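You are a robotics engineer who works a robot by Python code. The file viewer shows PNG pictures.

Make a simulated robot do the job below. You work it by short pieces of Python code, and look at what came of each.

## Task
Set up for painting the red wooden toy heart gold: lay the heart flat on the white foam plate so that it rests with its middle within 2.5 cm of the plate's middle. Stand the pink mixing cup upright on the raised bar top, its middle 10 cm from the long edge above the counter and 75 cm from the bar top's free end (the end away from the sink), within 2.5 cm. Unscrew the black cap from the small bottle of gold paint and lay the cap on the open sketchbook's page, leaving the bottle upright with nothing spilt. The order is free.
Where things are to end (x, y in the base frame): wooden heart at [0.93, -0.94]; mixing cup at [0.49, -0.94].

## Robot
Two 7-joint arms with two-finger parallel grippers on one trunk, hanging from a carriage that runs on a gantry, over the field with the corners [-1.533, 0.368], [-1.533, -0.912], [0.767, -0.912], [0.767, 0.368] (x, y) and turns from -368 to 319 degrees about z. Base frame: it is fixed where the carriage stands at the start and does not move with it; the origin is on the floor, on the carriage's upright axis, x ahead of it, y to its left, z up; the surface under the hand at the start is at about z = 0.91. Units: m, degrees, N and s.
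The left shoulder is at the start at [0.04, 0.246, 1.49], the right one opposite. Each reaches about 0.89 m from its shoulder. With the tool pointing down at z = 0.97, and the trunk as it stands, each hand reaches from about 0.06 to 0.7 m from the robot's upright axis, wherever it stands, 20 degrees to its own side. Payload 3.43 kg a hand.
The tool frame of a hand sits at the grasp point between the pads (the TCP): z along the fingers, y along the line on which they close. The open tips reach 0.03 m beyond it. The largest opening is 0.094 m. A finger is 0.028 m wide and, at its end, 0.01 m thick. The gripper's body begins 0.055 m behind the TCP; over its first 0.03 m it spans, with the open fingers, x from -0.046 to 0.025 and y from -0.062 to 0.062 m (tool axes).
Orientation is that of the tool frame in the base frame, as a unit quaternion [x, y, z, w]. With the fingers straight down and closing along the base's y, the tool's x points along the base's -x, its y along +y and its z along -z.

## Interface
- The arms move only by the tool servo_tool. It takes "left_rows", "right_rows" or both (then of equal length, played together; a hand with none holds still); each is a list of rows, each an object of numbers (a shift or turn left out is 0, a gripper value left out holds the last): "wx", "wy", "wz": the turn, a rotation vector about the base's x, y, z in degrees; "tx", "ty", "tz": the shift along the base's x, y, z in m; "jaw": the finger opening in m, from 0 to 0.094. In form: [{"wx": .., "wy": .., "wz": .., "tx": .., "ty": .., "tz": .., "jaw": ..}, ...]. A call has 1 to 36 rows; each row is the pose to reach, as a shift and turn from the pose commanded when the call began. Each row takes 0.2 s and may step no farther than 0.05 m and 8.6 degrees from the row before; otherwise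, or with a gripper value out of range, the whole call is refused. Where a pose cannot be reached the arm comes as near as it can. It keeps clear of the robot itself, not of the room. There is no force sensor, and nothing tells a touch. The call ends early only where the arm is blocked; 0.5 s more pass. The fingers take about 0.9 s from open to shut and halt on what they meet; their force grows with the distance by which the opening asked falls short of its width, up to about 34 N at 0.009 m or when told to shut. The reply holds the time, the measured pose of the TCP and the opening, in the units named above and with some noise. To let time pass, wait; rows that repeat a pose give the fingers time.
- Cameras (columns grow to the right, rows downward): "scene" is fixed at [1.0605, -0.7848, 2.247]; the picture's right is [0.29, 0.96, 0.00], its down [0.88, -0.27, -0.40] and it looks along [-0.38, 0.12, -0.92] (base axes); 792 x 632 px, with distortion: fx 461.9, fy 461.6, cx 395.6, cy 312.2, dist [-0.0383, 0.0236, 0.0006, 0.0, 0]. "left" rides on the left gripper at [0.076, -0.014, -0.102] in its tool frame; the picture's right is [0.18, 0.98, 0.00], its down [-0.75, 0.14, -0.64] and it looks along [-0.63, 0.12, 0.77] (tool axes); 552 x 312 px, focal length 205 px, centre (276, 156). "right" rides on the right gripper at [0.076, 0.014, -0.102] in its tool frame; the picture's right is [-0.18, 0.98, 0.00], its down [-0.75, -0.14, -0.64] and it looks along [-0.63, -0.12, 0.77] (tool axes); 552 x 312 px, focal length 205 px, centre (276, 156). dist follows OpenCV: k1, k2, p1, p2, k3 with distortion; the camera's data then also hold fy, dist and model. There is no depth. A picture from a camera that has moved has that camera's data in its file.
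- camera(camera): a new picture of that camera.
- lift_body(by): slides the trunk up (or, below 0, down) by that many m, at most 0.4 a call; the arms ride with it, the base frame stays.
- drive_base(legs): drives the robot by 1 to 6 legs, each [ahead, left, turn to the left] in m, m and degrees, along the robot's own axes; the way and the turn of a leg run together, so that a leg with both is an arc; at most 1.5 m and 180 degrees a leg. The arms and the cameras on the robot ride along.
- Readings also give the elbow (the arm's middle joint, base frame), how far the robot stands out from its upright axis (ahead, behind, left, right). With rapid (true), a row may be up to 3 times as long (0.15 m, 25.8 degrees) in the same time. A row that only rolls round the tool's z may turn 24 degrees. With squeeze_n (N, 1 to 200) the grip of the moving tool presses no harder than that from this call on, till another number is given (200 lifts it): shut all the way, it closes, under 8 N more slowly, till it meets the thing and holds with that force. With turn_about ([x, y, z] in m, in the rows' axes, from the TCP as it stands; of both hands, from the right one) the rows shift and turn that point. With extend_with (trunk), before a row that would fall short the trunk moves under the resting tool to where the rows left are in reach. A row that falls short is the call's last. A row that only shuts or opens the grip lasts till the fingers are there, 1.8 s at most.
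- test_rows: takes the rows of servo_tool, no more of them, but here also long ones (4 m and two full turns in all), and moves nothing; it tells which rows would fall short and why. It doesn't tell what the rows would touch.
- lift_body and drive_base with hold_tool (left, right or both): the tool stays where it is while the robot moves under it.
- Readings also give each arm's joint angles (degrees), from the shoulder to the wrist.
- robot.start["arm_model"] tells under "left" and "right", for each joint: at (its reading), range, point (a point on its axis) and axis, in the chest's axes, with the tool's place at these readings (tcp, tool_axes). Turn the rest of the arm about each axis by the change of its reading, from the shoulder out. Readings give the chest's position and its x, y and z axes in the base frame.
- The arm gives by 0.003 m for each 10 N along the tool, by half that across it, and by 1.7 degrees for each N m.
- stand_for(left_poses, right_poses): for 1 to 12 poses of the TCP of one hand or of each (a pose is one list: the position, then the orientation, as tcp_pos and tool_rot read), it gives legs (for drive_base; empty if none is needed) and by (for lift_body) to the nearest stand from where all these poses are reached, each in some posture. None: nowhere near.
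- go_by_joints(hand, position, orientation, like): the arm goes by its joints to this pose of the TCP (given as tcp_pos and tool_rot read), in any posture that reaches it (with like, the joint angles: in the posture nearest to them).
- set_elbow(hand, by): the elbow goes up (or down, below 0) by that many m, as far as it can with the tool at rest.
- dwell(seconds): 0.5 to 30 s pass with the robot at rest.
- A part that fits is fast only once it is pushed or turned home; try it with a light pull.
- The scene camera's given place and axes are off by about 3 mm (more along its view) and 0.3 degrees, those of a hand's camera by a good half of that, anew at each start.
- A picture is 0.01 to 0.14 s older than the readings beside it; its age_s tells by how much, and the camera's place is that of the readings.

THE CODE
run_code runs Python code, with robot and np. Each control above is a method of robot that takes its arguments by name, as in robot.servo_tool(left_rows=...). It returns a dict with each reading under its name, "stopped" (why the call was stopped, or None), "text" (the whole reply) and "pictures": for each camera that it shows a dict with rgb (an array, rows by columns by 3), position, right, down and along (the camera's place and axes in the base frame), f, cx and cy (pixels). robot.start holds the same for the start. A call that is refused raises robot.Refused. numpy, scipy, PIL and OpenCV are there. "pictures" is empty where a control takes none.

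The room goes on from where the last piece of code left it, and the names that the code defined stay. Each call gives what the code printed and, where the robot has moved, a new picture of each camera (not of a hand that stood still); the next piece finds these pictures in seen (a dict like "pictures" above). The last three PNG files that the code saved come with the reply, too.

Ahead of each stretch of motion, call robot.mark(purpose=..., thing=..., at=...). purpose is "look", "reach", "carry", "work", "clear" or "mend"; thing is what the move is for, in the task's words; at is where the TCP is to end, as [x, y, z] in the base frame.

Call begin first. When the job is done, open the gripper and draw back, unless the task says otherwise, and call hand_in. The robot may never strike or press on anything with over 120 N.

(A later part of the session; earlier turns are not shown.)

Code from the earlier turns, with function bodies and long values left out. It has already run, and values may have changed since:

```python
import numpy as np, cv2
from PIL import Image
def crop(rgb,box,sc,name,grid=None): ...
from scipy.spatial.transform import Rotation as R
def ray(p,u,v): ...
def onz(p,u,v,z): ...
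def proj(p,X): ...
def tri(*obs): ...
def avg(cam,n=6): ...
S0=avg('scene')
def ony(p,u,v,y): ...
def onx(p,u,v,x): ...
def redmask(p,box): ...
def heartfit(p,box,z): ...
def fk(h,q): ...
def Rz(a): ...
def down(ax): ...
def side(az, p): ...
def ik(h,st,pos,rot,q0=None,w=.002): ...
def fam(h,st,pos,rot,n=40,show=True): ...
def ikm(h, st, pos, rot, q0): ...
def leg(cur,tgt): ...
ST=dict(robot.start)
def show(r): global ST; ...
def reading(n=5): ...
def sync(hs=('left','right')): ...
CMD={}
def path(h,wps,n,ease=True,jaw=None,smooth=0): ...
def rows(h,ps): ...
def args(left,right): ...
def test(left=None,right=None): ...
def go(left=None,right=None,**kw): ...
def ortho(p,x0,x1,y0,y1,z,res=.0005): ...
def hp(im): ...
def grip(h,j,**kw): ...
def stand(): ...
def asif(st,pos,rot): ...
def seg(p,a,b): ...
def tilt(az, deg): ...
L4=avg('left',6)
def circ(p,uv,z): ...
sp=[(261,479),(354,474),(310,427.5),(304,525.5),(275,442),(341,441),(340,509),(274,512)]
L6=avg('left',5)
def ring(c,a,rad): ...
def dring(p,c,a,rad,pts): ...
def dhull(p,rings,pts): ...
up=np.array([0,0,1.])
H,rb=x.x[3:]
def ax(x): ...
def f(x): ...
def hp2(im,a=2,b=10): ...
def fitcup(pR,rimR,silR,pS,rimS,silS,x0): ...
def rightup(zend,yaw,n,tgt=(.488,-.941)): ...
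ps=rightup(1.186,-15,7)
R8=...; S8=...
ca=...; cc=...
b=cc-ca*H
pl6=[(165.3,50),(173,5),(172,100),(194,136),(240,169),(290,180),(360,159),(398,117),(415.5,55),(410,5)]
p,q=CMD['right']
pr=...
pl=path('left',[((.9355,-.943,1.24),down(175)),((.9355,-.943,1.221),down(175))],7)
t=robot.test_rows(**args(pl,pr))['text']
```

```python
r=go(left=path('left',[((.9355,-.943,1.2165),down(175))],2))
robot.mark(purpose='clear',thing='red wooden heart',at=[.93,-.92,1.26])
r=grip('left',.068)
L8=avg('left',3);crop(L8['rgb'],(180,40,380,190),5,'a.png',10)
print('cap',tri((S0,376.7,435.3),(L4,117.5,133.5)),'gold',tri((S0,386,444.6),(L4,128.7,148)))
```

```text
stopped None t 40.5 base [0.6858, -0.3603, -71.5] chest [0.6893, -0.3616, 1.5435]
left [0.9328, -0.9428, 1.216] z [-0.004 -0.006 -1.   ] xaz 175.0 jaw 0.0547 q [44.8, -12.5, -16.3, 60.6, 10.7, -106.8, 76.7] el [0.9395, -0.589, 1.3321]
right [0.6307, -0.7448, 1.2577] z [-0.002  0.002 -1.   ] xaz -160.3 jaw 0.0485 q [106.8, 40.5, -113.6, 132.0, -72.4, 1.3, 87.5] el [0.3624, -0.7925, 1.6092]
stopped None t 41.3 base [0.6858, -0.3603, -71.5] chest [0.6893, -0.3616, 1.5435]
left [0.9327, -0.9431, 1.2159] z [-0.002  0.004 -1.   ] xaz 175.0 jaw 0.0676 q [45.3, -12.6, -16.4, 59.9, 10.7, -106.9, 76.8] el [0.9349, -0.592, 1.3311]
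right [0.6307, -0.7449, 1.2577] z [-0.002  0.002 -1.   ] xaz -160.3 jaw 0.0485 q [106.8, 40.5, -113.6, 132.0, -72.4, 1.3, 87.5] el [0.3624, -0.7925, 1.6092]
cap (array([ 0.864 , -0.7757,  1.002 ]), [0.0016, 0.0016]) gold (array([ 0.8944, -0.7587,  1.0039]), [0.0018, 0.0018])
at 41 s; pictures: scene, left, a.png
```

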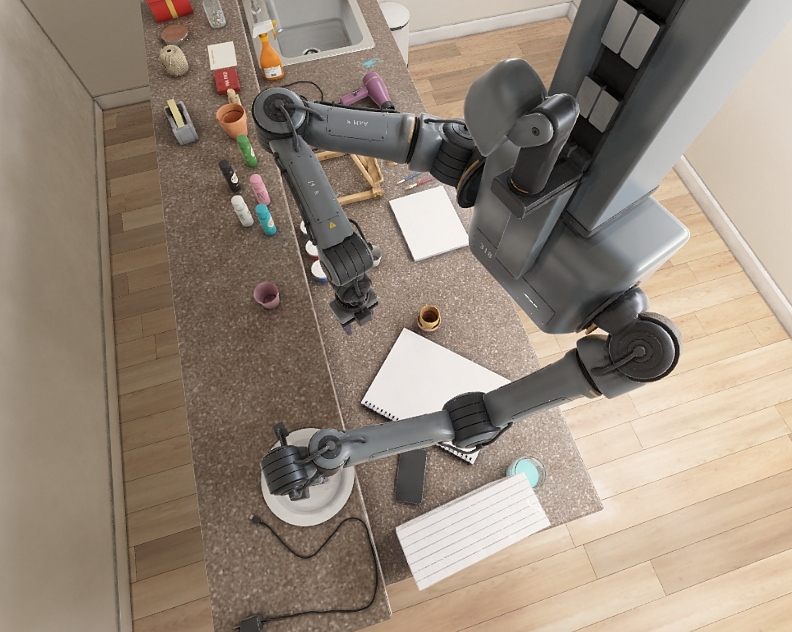

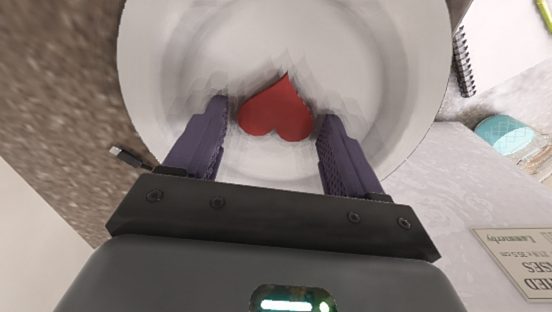

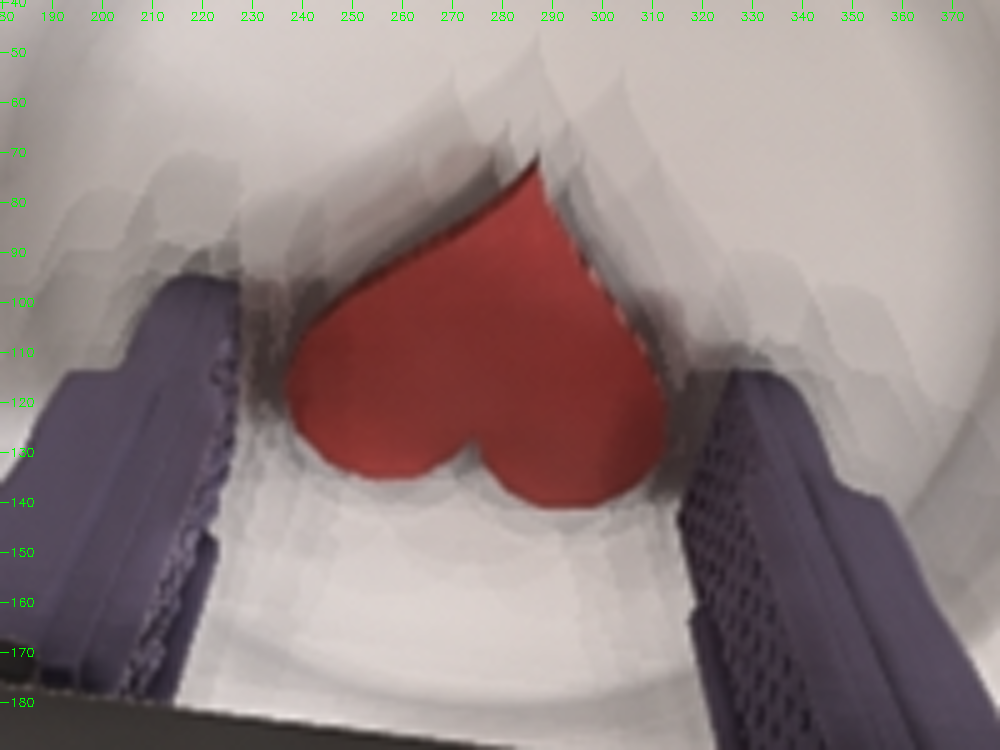

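```python
def drawring(p,im,box,sc,rings):
    for r_ in rings:
        uv=((proj(p,r_)-box[:2]+.5)*sc).astype(np.int32);cv2.polylines(im,[uv],True,(0,255,255),1)
def over(p,box,sc,rings,name):
    x0,y0,x1,y1=box;im=cv2.resize(p['rgb'][y0:y1,x0:x1],None,fx=sc,fy=sc,interpolation=cv2.INTER_CUBIC).copy()
    drawring(p,im,np.array(box),sc,rings);Image.fromarray(im).save(name)
bc=onz(L4,117.5,133.5,1.0)[:2];print(bc)
over(L4,(100,95,175,165),13,[ring(np.r_[bc,z],up,rad) for z,rad in((1.0,.0145),(.979,.0145),(.965,.0165),(.91,.0165))],'a.png')
def leftpose(xy,zb,g,az,p,a):
    q=side(az,p);return np.r_[xy,zb+g]-q.apply([0,0,a]),q
HO=np.array([.83,-.70]);zb=.945
def lretreat(end):return [((.9355,-.94,1.255),tilt(-85,4)*down(175)),((.925,-.80,1.265),tilt(-85,28)*down(195)),((.88,-.66,1.15),tilt(-83,48)*down(235)),end]
for az in(-75,-85,-95):
  for p_,g in((18,.042),(22,.038),(26,.034)):
    lp,lq=leftpose(HO,zb,g,az,p_,.016)
    L=[(np.array(a),b,None) for a,b in lretreat((lp-lq.apply([0,0,.09])*[1,1,.3],lq))]
    L+=[L[-1],L[-1],(lp,lq,.033)]
    rp=np.r_[HO,zb+.103]
    Rr=[(CMD['right'][0],CMD['right'][1],None)]*4+[(rp,down(200),.029),(rp,down(125),.029),(rp,down(125),.029)]+[(rp,down(125+k),.029) for k in range(30,331,30)]
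    print(az,p_,robot.test_rows(**args(L,Rr))['text'][:420])
```

```text
[ 0.86680164 -0.7760712 ]
-75 18 right hand would fall short: row 16, 17, 18 (row 16: joint 5, 7 at its end (1 is at the shoulder); short by 0.002 m and 62.0 degrees; another posture of the arm reaches the last pose; with extend_with the robot looks for a place from which the rows are in reach)
-75 22 right hand would fall short: row 16, 17, 18 (row 16: joint 5, 7 at its end (1 is at the shoulder); short by 0.002 m and 62.0 degrees; another posture of the arm reaches the last pose; with extend_with the robot looks for a place from which the rows are in reach)
-75 26 right hand would fall short: row 16, 17, 18 (row 16: joint 5, 7 at its end (1 is at the shoulder); short by 0.002 m and 62.0 degrees; another posture of the arm reaches the last pose; with extend_with the robot looks for a place from which the rows are in reach)
-85 18 right hand would fall short: row 16, 17, 18 (row 16: joint 5, 7 at its end (1 is at the shoulder); short by 0.002 m and 62.0 degrees; another posture of the arm reaches the last pose; with extend_with the robot looks for a place from which the rows are in reach)
-85 22 right hand would fall short: row 16, 17, 18 (row 16: joint 5, 7 at its end (1 is at the shoulder); short by 0.002 m and 62.0 degrees; another posture of the arm reaches the last pose; with extend_with the robot looks for a place from which the rows are in reach)
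-85 26 right hand would fall short: row 16, 17, 18 (row 16: joint 5, 7 at its end (1 is at the shoulder); short by 0.002 m and 62.0 degrees; another posture of the arm reaches the last pose; with extend_with the robot looks for a place from which the rows are in reach)
-95 18 right hand would fall short: row 16, 17, 18 (row 16: joint 5, 7 at its end (1 is at the shoulder); short by 0.002 m and 62.0 degrees; another posture of the arm reaches the last pose; with extend_with the robot looks for a place from which the rows are in reach)
-95 22 right hand would fall short: row 16, 17, 18 (row 16: joint 5, 7 at its end (1 is at the shoulder); short by 0.002 m and 62.0 degrees; another posture of the arm reaches the last pose; with extend_with the robot looks for a place from which the rows are in reach)
-95 26 right hand would fall short: row 16, 17, 18 (row 16: joint 5, 7 at its end (1 is at the shoulder); short by 0.002 m and 62.0 degrees; another posture of the arm reaches the last pose; with extend_with the robot looks for a place from which the rows are in reach)
at 41 s; pictures: scene, a.png
```

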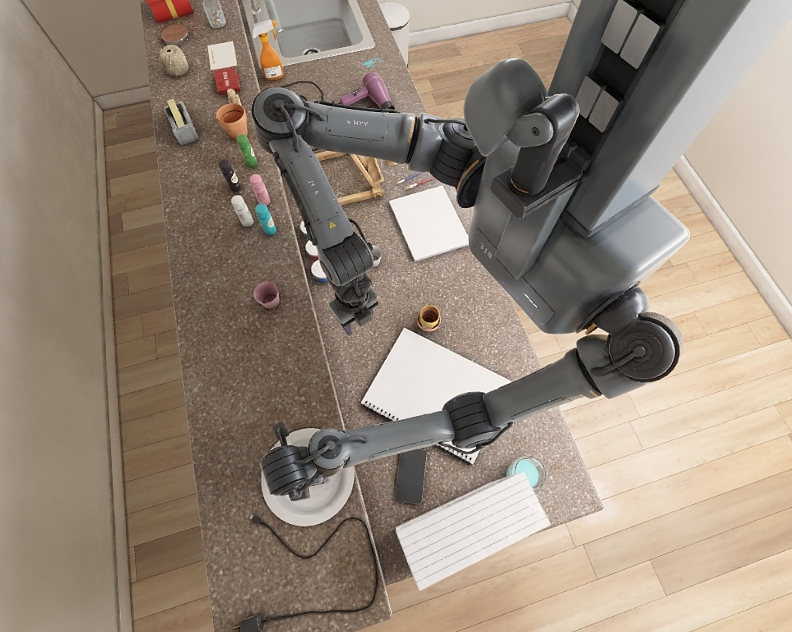

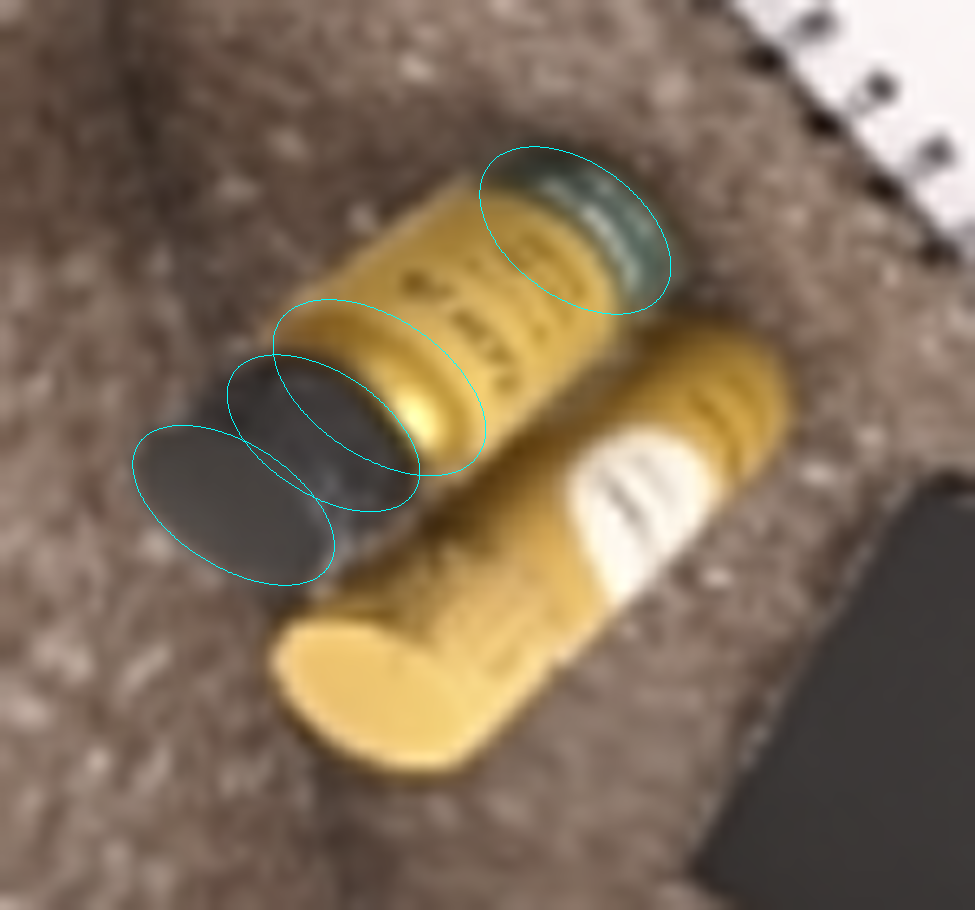

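```python
def rows(h,ps):
    out=[];prev=np.zeros(3)
    for p,q,j in ps:
        d=p-CMD[h][0];w=(q*CMD[h][1].inv()).as_rotvec(degrees=True);m=np.linalg.norm(w)
        if m>1e-6:
            w=min([w*(m+k*360)/m for k in(-1,0,1)],key=lambda v:np.linalg.norm(v-prev))
        prev=w
        r=dict(tx=float(d[0]),ty=float(d[1]),tz=float(d[2]),wx=float(w[0]),wy=float(w[1]),wz=float(w[2]))
        if j is not None:r['jaw']=float(j)
        out.append(r)
    return out
for az in(-80,):
  for p_,g in((18,.042),(22,.038),(26,.034),(32,.03),(40,.03)):
    lp,lq=leftpose(HO,zb,g,az,p_,.016)
    L=[(np.array(a),b,None) for a,b in lretreat((lp-lq.apply([0,0,.09])*[1,1,.3],lq))]
    L+=[L[-1],L[-1],(lp,lq,.033)]
    rp=np.r_[HO,zb+.103]
    Rr=[(CMD['right'][0],CMD['right'][1],None)]*4+[(rp,down(200),.029),(rp,down(115),.029),(rp,down(115),.029)]+[(rp,down(115+k),.029) for k in range(30,361,30)]
    print(az,p_,robot.test_rows(**args(L,Rr))['text'][:520])
```

```text
-80 18 every row is in reach
-80 22 every row is in reach
-80 26 every row is in reach
-80 32 every row is in reach
-80 40 every row is in reach
at 41 s; pictures: scene
```

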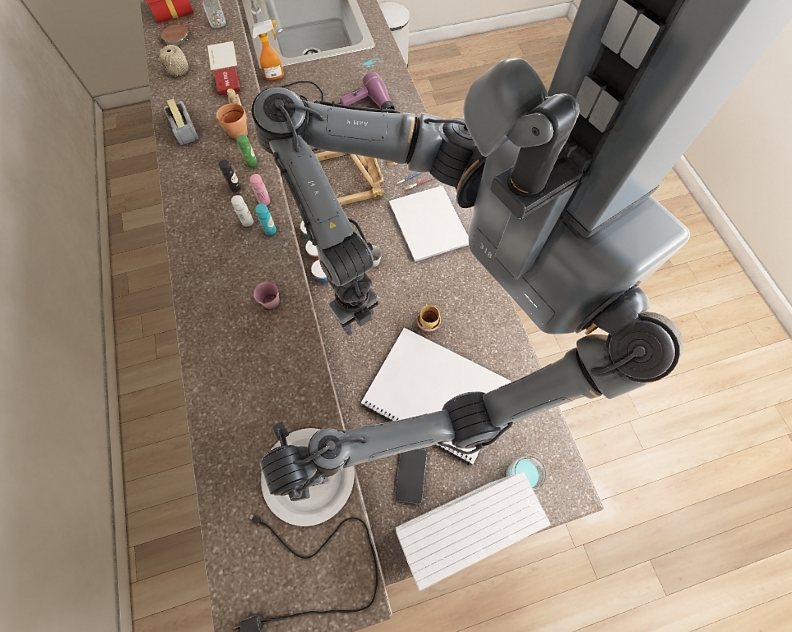

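```python
def handpts(h,p,q,jaw=.05):
    sy=-1 if h=='left' else 1
    def box(x0,x1,y0,y1,z0,z1,st=.008):
        g=[np.linspace(a,b,max(2,int((b-a)/st)+1)) for a,b in((x0,x1),(y0,y1),(z0,z1))];return np.stack(np.meshgrid(*g),-1).reshape(-1,3)
    P=[box(-.025,.025,-.052,.052,-.118,-.055),box(-.046,-.025,-.019,.019,-.115,-.065),box(-.036,.036,-.036,.036,-.15,-.118),box(-.046,.046,-.046,.046,-.235,-.15,.012),
       box(.063,.104,sy*.016-.017,sy*.016+.017,-.131,-.093),box(.03,.08,sy*.01-.008,sy*.01+.008,-.135,-.112)]
    for s_ in(-1,1):
        a,b=sorted([s_*jaw/2,s_*(jaw/2+.01)]);P.append(box(-.014,.014,a,b,.015,.03,.005))
        a,b=sorted([s_*jaw/2,s_*(jaw/2+.017)]);P.append(box(-.014,.014,a,b,-.055,.015,.005))
    return p+q.apply(np.vstack(P))
from scipy.spatial import cKDTree
def hh(l,r_,jl=.05,jr=.048):
    return cKDTree(handpts('left',l[0],l[1],jl)).query(handpts('right',r_[0],r_[1],jr))[0].min()
AZ,PT,G,AA=-82,18,.042,.017
lp,lq=leftpose(HO,zb,G,AZ,PT,AA);lwait=lp-lq.apply([0,0,.10])*[1,1,.5]
pl=path('left',lretreat((lwait,lq)),22,smooth=1,jaw=[.068]*4+[.06]*18)
pr=path('right',[((.78,-.735,1.13),down(203)),((.858,-.762,1.062),down(205))],9,smooth=1,jaw=.046)
pr=[(CMD['right'][0],CMD['right'][1],None)]*13+pr
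print([round(hh(a,b),3) for a,b in zip(pl,pr)]);print([a[0].round(3).tolist() for a in pl[:9]])
print('turn clearance',[round(hh((lp,lq),(np.r_[HO,zb+.103],down(a)),.033,.029),3) for a in range(0,360,30)])
print('right ymin at end',handpts('right',*pr[-1][:2])[:,1].min())
t=robot.test_rows(**args(pl,pr))['text'];print(t)
```

```text
[np.float64(0.212), np.float64(0.199), np.float64(0.182), np.float64(0.164), np.float64(0.149), np.float64(0.137), np.float64(0.132), np.float64(0.135), np.float64(0.135), np.float64(0.135), np.float64(0.14), np.float64(0.149), np.float64(0.158), np.float64(0.147), np.float64(0.135), np.float64(0.124), np.float64(0.113), np.float64(0.093), np.float64(0.079), np.float64(0.084), np.float64(0.096), np.float64(0.107)]
[[0.935, -0.939, 1.237], [0.935, -0.929, 1.252], [0.933, -0.909, 1.257], [0.931, -0.885, 1.259], [0.929, -0.859, 1.261], [0.927, -0.831, 1.263], [0.924, -0.804, 1.26], [0.918, -0.78, 1.248], [0.911, -0.758, 1.23]]
turn clearance [np.float64(0.009), np.float64(0.01), np.float64(0.009), np.float64(0.01), np.float64(0.009), np.float64(0.01), np.float64(0.009), np.float64(0.01), np.float64(0.009), np.float64(0.01), np.float64(0.009), np.float64(0.01)]
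right ymin at end -0.8231305982437581
every row is in reach
at 41 s; pictures: scene
```

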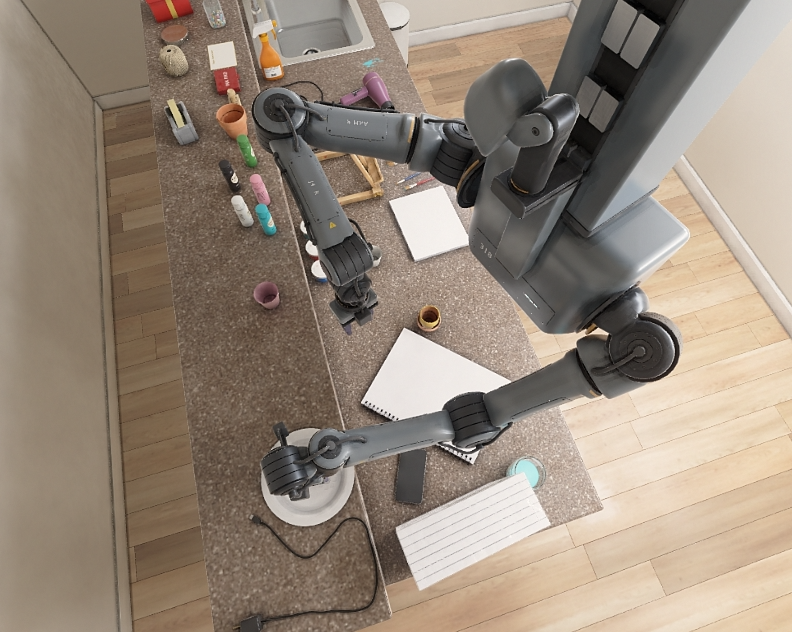

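```python
robot.mark(purpose='reach',thing='black cap of the gold paint bottle',at=[.865,-.776,1.013])
r=go(left=pl,right=pr)
R10=avg('right',5);L10=avg('left',5)
crop(R10['rgb'],(220,50,330,160),8,'a.png',10)
```

```text
stopped None t 46.7 base [0.6858, -0.3603, -71.5] chest [0.6896, -0.3616, 1.5434]
left [0.813, -0.5918, 1.0079] z [ 0.132 -0.943 -0.306] xaz -82.5 jaw 0.0598 q [-41.0, 2.6, -32.7, 97.2, 22.3, 16.3, 172.4] el [0.8716, -0.1326, 1.2715]
right [0.8591, -0.7618, 1.0615] z [ 0.003  0.003 -1.   ] xaz -155.2 jaw 0.0473 q [81.3, -3.2, -120.2, 75.8, -59.0, -1.4, 74.3] el [0.6178, -0.7754, 1.4745]
at 47 s; pictures: scene, right, left, a.png
```

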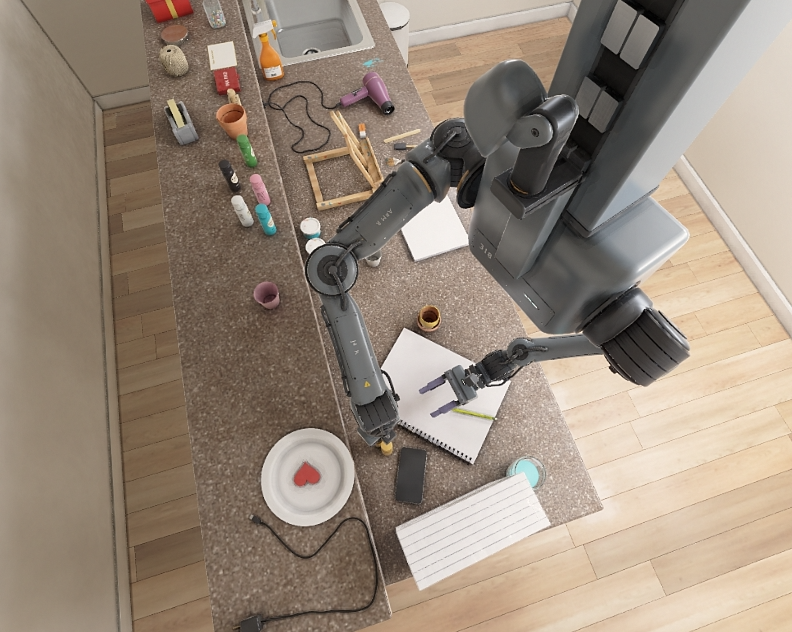

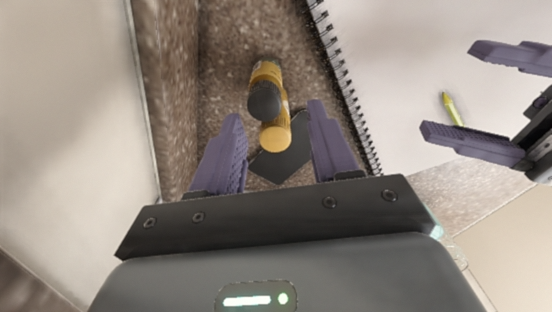

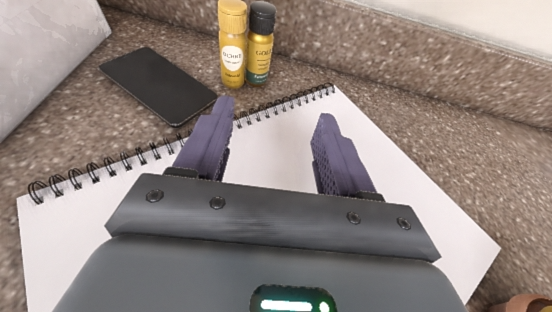

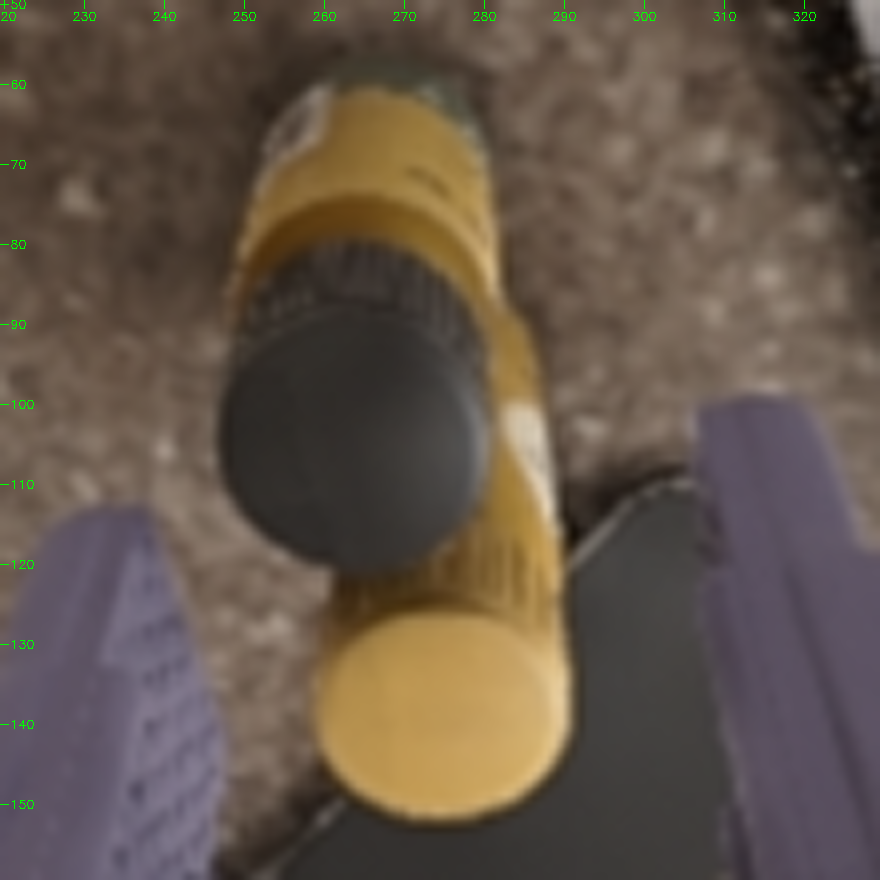

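```python
capR=[(246.7,104.5),(280.3,104.5),(263.5,87.5),(264.5,121.3),(252,92.5),(275.5,92.5),(252,116.5),(276,116)]
goldR=[(259,138),(290.5,138.5),(275,125.7),(274.5,152),(263.5,148),(286,148)]
for z in(.995,1.0,1.005):print(z,circ(R10,capR,z),circ(R10,goldR,z+.003))
crop(L10['rgb'],(205,0,295,95),10,'a.png',5)
c=circ(R10,capR,1.0)[0]
over(L10,(205,0,295,95),10,[ring(np.r_[c,z],up,rad) for z,rad in((1.0,.0145),(.979,.0145),(.965,.0165),(.91,.0165))],'b.png')
q=R.from_quat(ST['right_tool_rot']);t=np.array(ST['right_tcp_pos']);j=ST['right_opening']/2
print([proj(R10,t+q.apply(X)).round(1).tolist() for X in([.014,-j,.03],[.014,j,.03],[-.014,-j,.03])])
```

```text
0.995 (array([ 0.8674, -0.7712]), np.float64(0.0315), np.float64(0.00051)) (array([ 0.8993, -0.7529]), np.float64(0.0317), np.float64(0.00013))
1.0 (array([ 0.8649, -0.7715]), np.float64(0.0305), np.float64(0.0005)) (array([ 0.8958, -0.7537]), np.float64(0.0308), np.float64(0.00012))
1.005 (array([ 0.8625, -0.7718]), np.float64(0.0296), np.float64(0.00048)) (array([ 0.8924, -0.7546]), np.float64(0.0298), np.float64(0.00012))
[[[240.1, 109.1]], [[306.1, 97.6]], [[250.3, 140.5]]]
at 47 s; pictures: a.png, b.png
```

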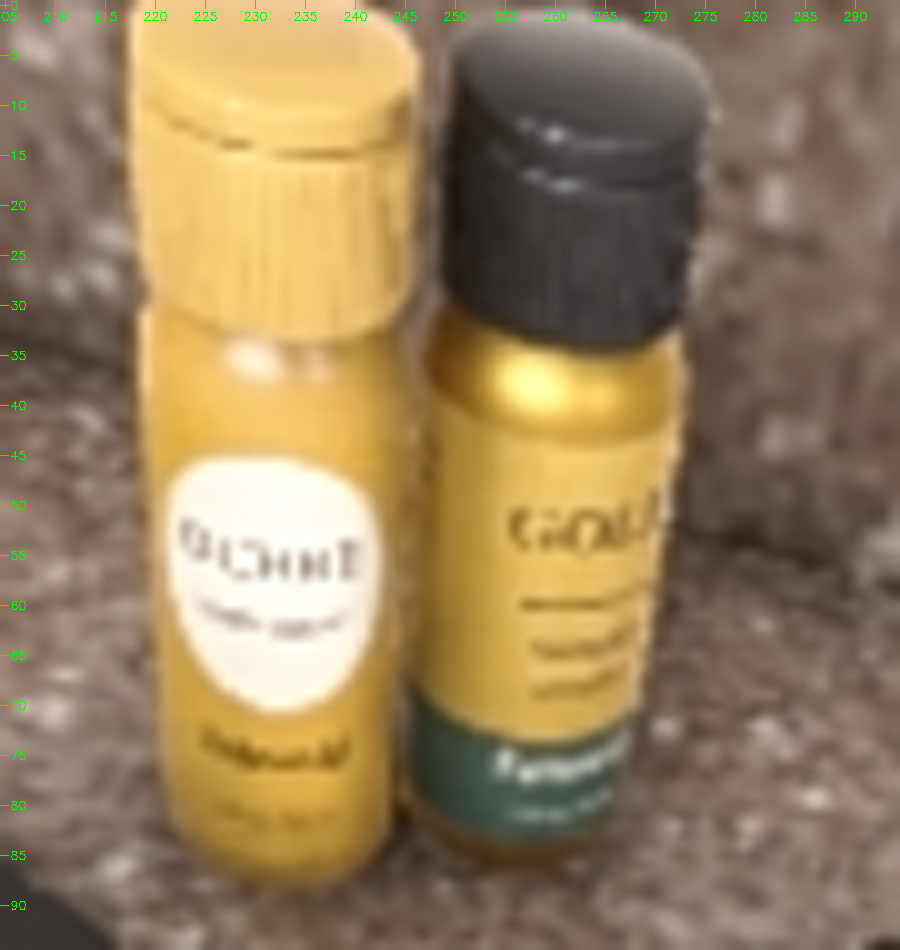

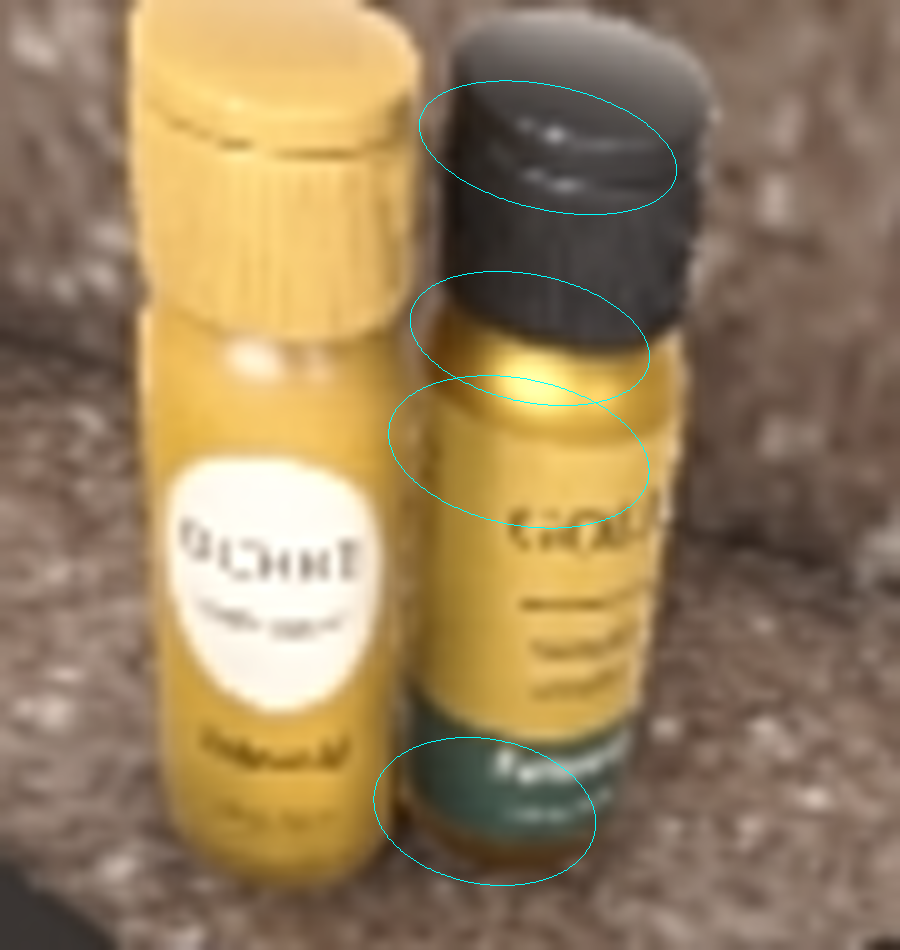

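```python
X,e=tri((R10,263.7,104.3),(L10,262.5,7.5));print(X,e, tri((R10,263.7,104.3),(L10,262.5,7.5),(L4,117.5,133.5)))
over(L10,(205,0,295,95),10,[ring(np.r_[X[:2],z],up,rad) for z,rad in((X[2],.015),(X[2]-.0225,.015),(.972,.0165),(.91,.0165))],'b.png')
over(R10,(220,50,330,160),8,[ring(np.r_[X[:2],z],up,rad) for z,rad in((X[2],.015),(X[2]-.0225,.015),(.972,.0165),(.91,.0165))],'a.png')
print('wall',onz(R10,199,60,.91),ony(R10,170,60,-.85),'cmd-meas',CMD['right'][0]-np.array(ST['right_tcp_pos']))
P=handpts('right',np.r_[X[:2],1.017],down(207),.042)
for z0,z1 in((.98,1.06),(1.06,1.135),(1.135,1.19)):print(z0,P[(P[:,2]>z0)&(P[:,2]<z1),1].min())
```

```text
[ 0.8616 -0.772   1.0067] [0.0008, 0.0008] (array([ 0.8616, -0.7717,  1.0062]), [0.0006, 0.0012, 0.0008])
wall [ 0.87164085 -0.85126741  0.91      ] [ 0.84805895 -0.85        0.99458102] cmd-meas [-0.0011 -0.0002  0.0005]
0.98 -0.8122141149155117
1.06 -0.8296821017512838
1.135 -0.8338698631006841
at 47 s; pictures: b.png, a.png
```

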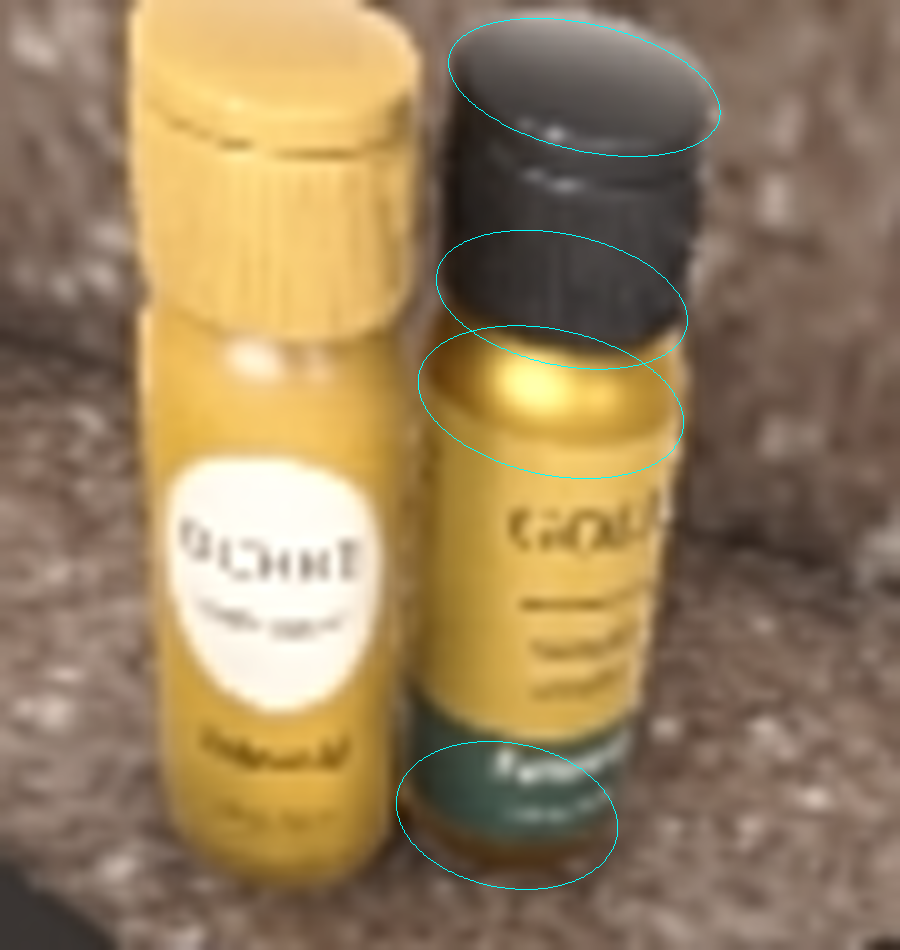

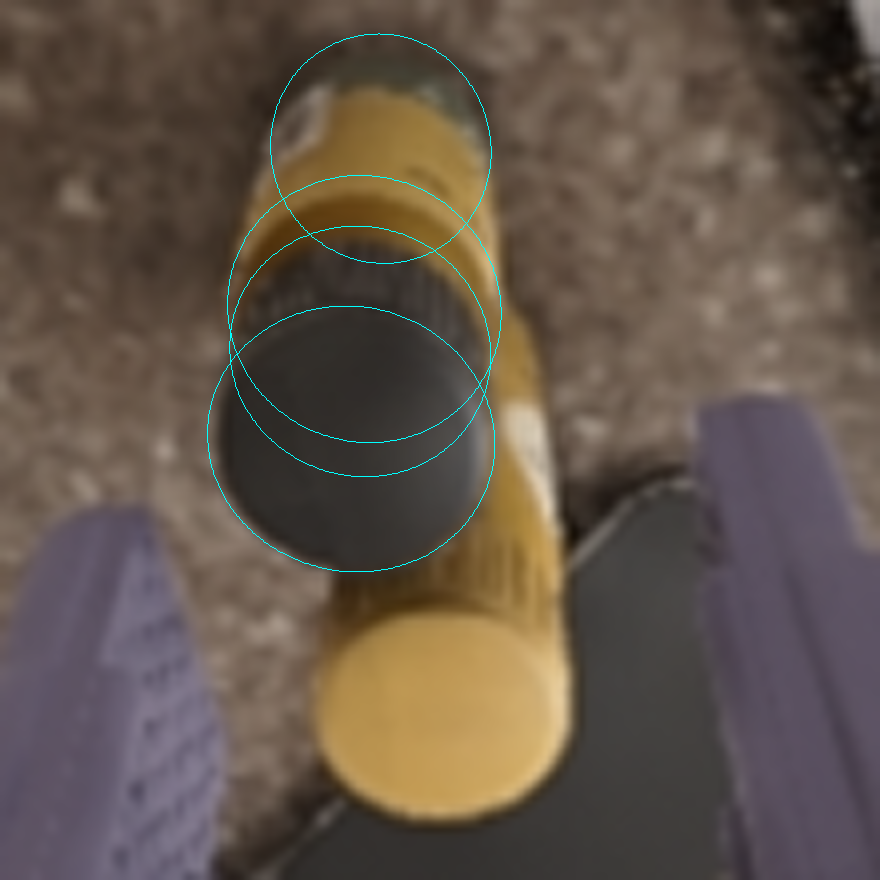

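```python
gp=np.array([.8612,-.772,1.018])
r=go(right=path('right',[((.8612,-.772,1.045),down(207)),(gp,down(207))],6,jaw=.043))
R11=avg('right',4);L11=avg('left',4)
crop(R11['rgb'],(220,60,330,180),8,'a.png',10);crop(L11['rgb'],(205,0,305,95),9,'b.png',5)
```

```text
stopped None t 48.4 base [0.6858, -0.3603, -71.5] chest [0.6897, -0.3616, 1.5434]
left [0.813, -0.5917, 1.008] z [ 0.13  -0.943 -0.308] xaz -82.6 jaw 0.0598 q [-41.0, 2.6, -32.7, 97.3, 22.3, 16.3, 172.4] el [0.8716, -0.1326, 1.2715]
right [0.8615, -0.7716, 1.0184] z [ 0.001  0.004 -1.   ] xaz -152.8 jaw 0.0446 q [76.5, -6.1, -123.5, 66.3, -55.4, -0.2, 67.3] el [0.6271, -0.7612, 1.4476]
at 48 s; pictures: scene, right, a.png, b.png
```

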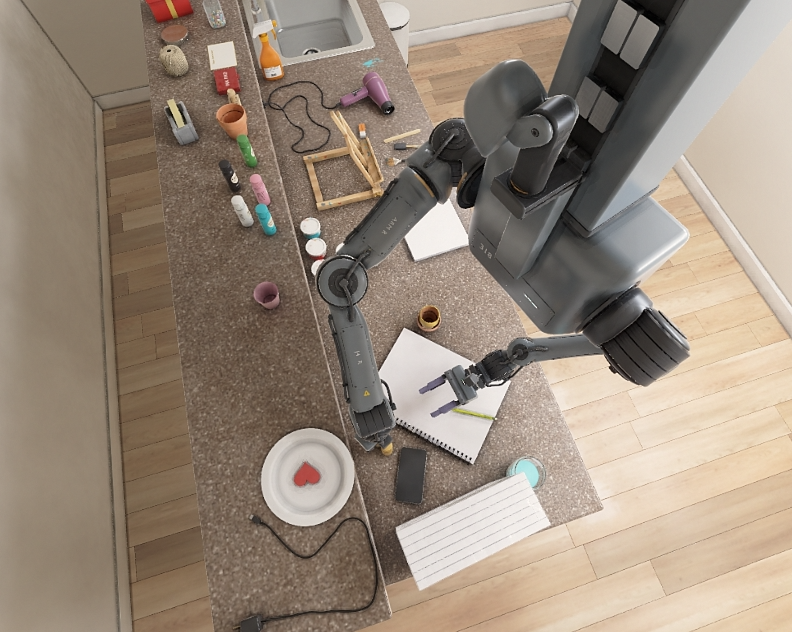

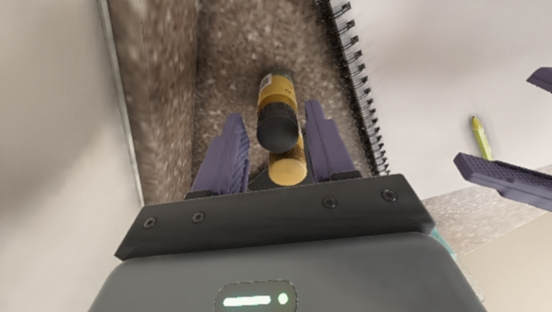

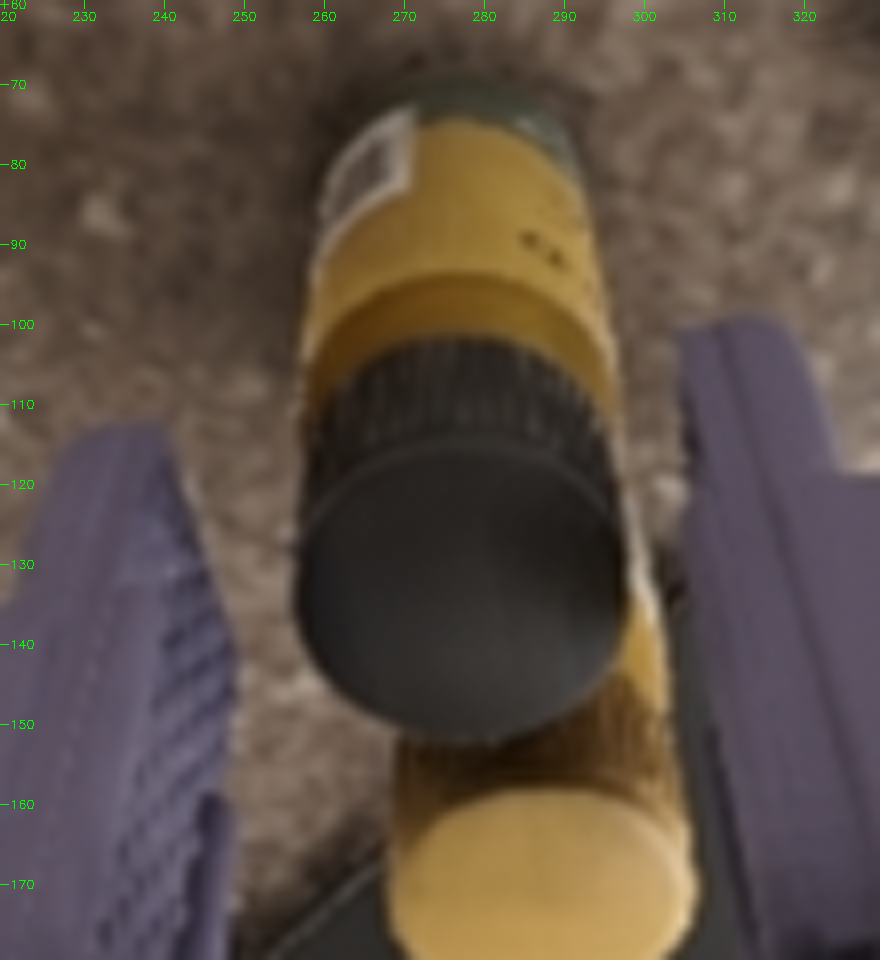

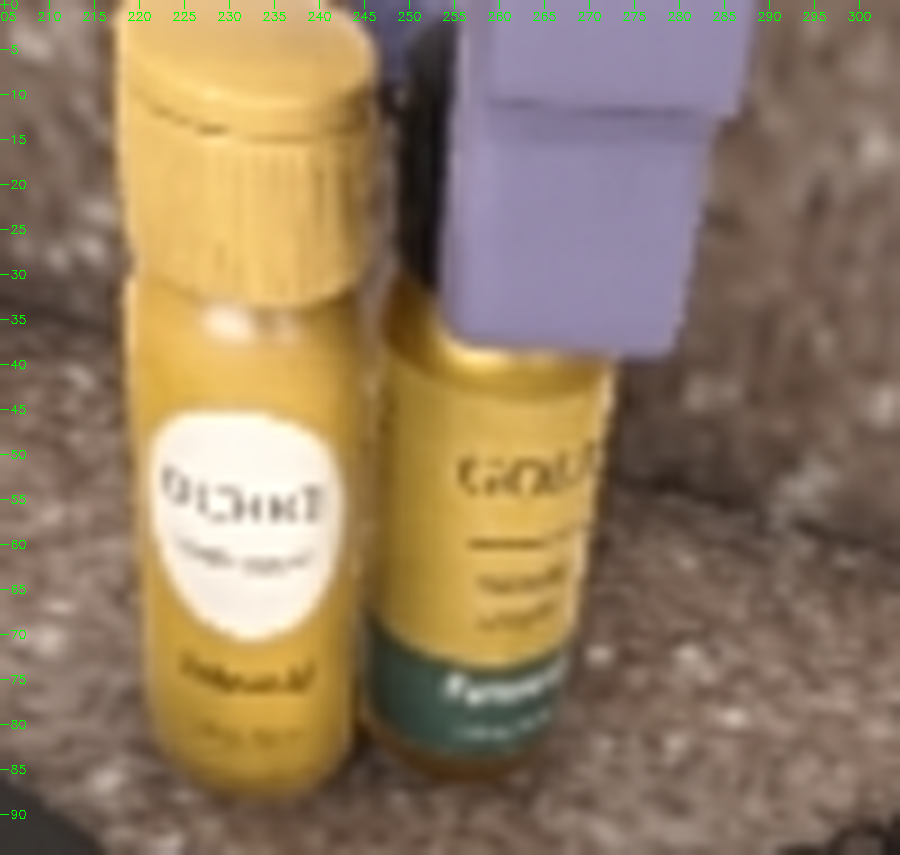

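```python
q=R.from_quat(ST['right_tool_rot']);t=np.array(ST['right_tcp_pos']);j=ST['right_opening']/2
def intool(p,u,v,ztool,t=None,q=None):
    o,d=ray(p,u,v);o=q.inv().apply(o-t);d=q.inv().apply(d);return (o+d*(ztool-o[2])/d[2])
for uv in((239.8,113),(304.2,100.3),(249.5,141.5)):print(intool(R11,*uv,.03,t,q).round(4))
cap=[(256.2,133),(297.8,131),(277,113.8),(278,152.3),(262.5,120),(291.5,119),(262.5,146),(292,146)]
for z in(1.004,1.006,1.008):
    c,d,e=circ(R11,cap,z);print(z,c,d,q.inv().apply(np.r_[c,z]-t).round(4))
print('near fingertip corners in left cam',[proj(L11,t+q.apply([x,j+.01,.03])).round(1) for x in(-.014,.014)])
print(tri((R10,263.7,104.3),(R11,277,132)))
```

```text
[ 0.0123 -0.0253  0.03  ]
[0.0136 0.0208 0.03  ]
[-0.0132 -0.0251  0.03  ]
1.004 [ 0.8618 -0.7719] 0.0295 [-0.0001 -0.0005  0.0144]
1.006 [ 0.8605 -0.7723] 0.029 [ 0.0012 -0.0002  0.0124]
1.008 [ 0.8593 -0.7727] 0.0285 [ 0.0025 -0.      0.0104]
near fingertip corners in left cam [array([[255.9,  41.3]]), array([[280.3,  41.8]])]
(array([ 0.8659, -0.7711,  0.9952]), [0.0004, 0.0004])
at 48 s; pictures: none, as the robot has not moved
```

```python
gp2=gp+down(207).apply([0,.0018,.002])
r=go(right=[(gp2,down(207),.036)],squeeze_n=200)
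r=grip('right',0)
R12=avg('right',4);L12=avg('left',4);TR12=(np.array(ST['right_tcp_pos']),R.from_quat(ST['right_tool_rot']))
crop(R12['rgb'],(220,60,330,180),8,'a.png',10);crop(L12['rgb'],(205,0,305,95),9,'b.png',5)
```

```text
stopped None t 49.2 base [0.6858, -0.3603, -71.5] chest [0.6897, -0.3616, 1.5434]
left [0.813, -0.5917, 1.0079] z [ 0.13  -0.943 -0.308] xaz -82.6 jaw 0.0598 q [-41.0, 2.6, -32.7, 97.3, 22.3, 16.2, 172.4] el [0.8716, -0.1326, 1.2715]
right [0.8595, -0.7711, 1.0187] z [ 0.001  0.004 -1.   ] xaz -152.8 jaw 0.0367 q [76.4, -5.8, -123.5, 66.7, -55.3, -0.5, 67.4] el [0.6239, -0.7585, 1.4462]
stopped None t 50.0 base [0.6858, -0.3603, -71.5] chest [0.6897, -0.3616, 1.5434]
left [0.813, -0.5917, 1.0079] z [ 0.13  -0.943 -0.308] xaz -82.6 jaw 0.0598 q [-41.0, 2.6, -32.7, 97.3, 22.3, 16.3, 172.4] el [0.8716, -0.1326, 1.2715]
right [0.8596, -0.7709, 1.0187] z [ 0.001  0.004 -1.   ] xaz -152.8 jaw 0.0287 q [76.4, -5.8, -123.5, 66.7, -55.3, -0.5, 67.4] el [0.6239, -0.7585, 1.4462]
at 50 s; pictures: scene, right, a.png, b.png
```

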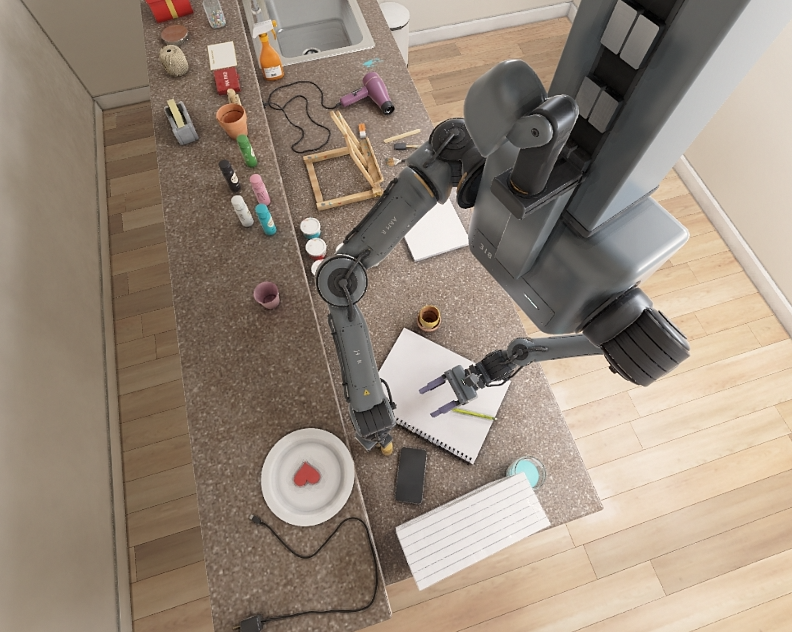

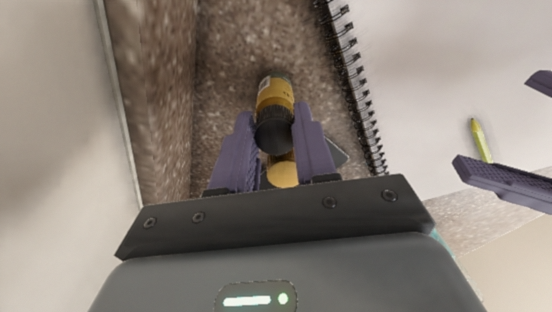

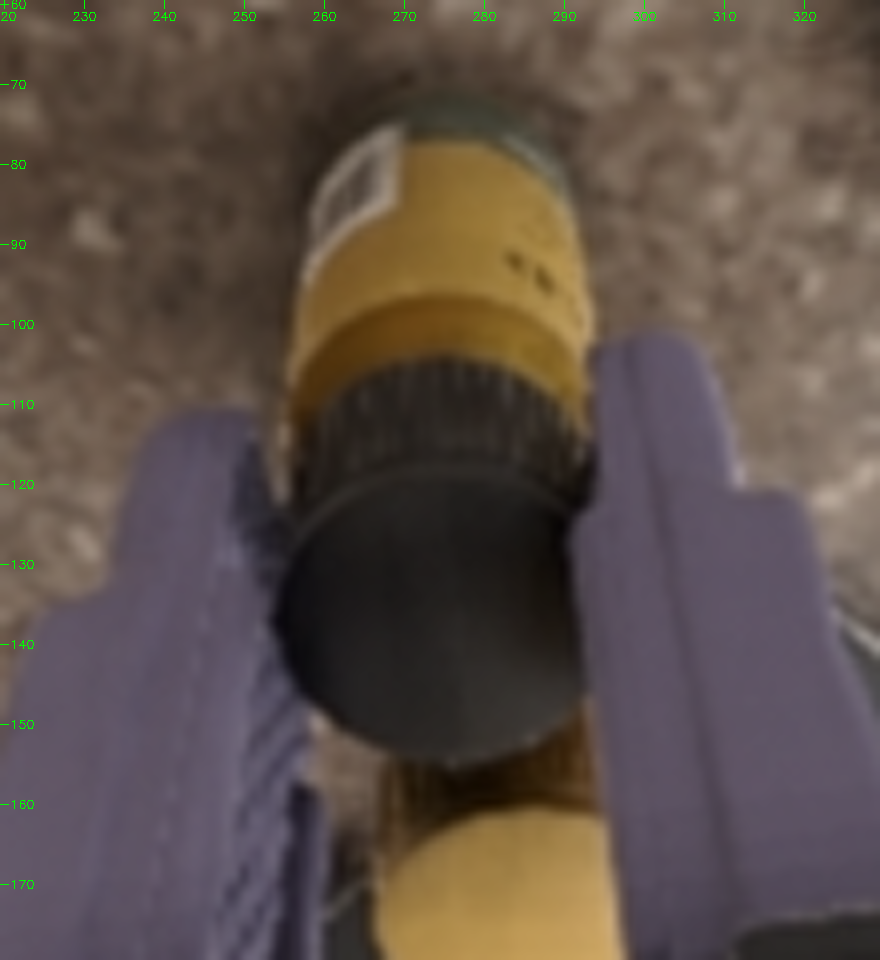

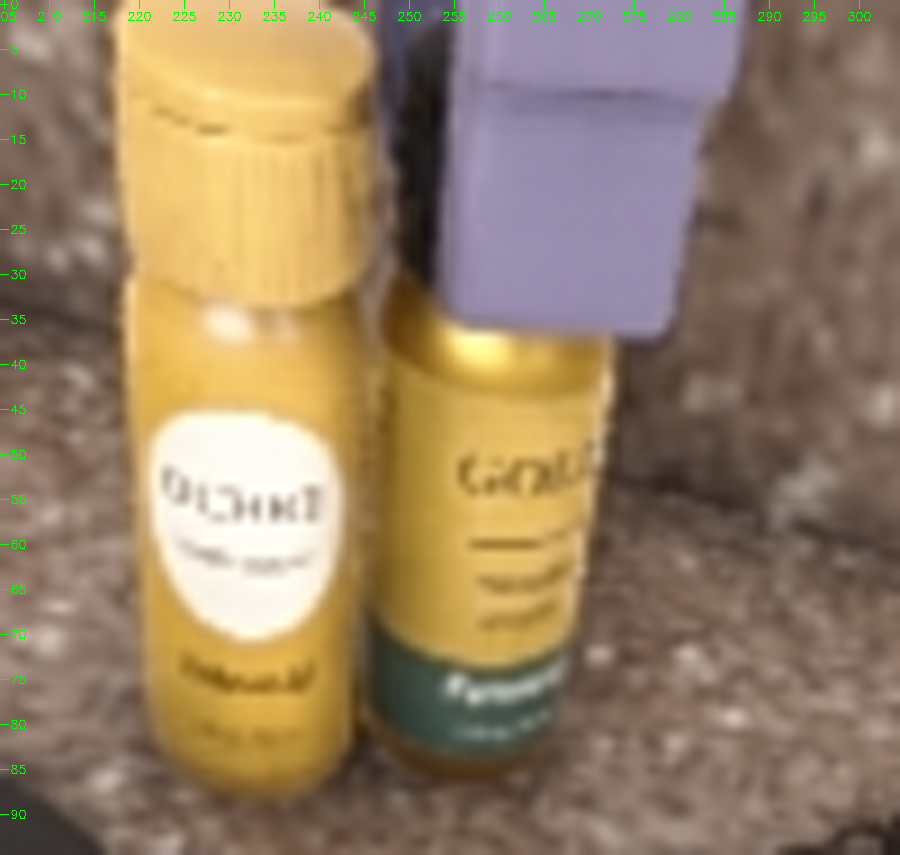

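```python
DB=.1087;AZ=-105;zb=.945
lp,lq=leftpose(HO,zb,G,AZ,PT,AA)
rp=np.r_[HO,zb+DB]
p0=CMD['right'][0]
pr=path('right',[(p0+[-.010,-.001,.014],down(207)),(p0+[-.026,.012,.038],down(198)),(rp,down(160))],11,smooth=1)
pl=path('left',[(lp-lq.apply([0,0,.06]),lq)],11,jaw=.056)
print([round(hh(a,b,.056,.029),3) for a,b in zip(pl,pr)]);print([a[0].round(3).tolist() for a in pr])
print('ymin',[round(handpts('right',a[0],a[1],.029)[:,1].min(),3) for a in pr])
t=robot.test_rows(**args(pl,pr))['text'];print(t)
if 'every row' in t:
    robot.mark(purpose='carry',thing='bottle of gold paint',at=[float(v) for v in rp])
    r=go(left=pl,right=pr)
    R13=avg('right',4);L13=avg('left',4)
    crop(R13['rgb'],(200,40,400,200),5,'a.png',10);crop(L13['rgb'],(200,0,360,150),6,'b.png',10)
```

```text
[np.float64(0.113), np.float64(0.106), np.float64(0.097), np.float64(0.086), np.float64(0.074), np.float64(0.062), np.float64(0.052), np.float64(0.043), np.float64(0.034), np.float64(0.027), np.float64(0.023)]
[[0.851, -0.769, 1.03], [0.843, -0.765, 1.042], [0.836, -0.758, 1.051], [0.834, -0.751, 1.054], [0.833, -0.743, 1.054], [0.833, -0.734, 1.054], [0.832, -0.726, 1.054], [0.831, -0.718, 1.054], [0.831, -0.711, 1.054], [0.83, -0.705, 1.054], [0.83, -0.7, 1.054]]
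ymin [np.float64(-0.831), np.float64(-0.825), np.float64(-0.816), np.float64(-0.807), np.float64(-0.797), np.float64(-0.787), np.float64(-0.779), np.float64(-0.773), np.float64(-0.768), np.float64(-0.763), np.float64(-0.759)]
every row is in reach
stopped None t 52.7 base [0.6858, -0.3603, -71.5] chest [0.6897, -0.3616, 1.5434]
left [0.8487, -0.6296, 1.0106] z [-0.246 -0.919 -0.309] xaz -105.2 jaw 0.0559 q [-35.4, 10.5, -18.3, 101.1, -11.0, 6.6, 172.6] el [0.9321, -0.1453, 1.2507]
right [0.831, -0.7018, 1.0557] z [ 0.002 -0.002 -1.   ] xaz 160.2 jaw 0.0287 q [73.7, 2.7, -111.6, 87.6, -67.0, -15.5, 122.9] el [0.582, -0.7779, 1.433]
at 53 s; pictures: scene, right, left, a.png, b.png
```

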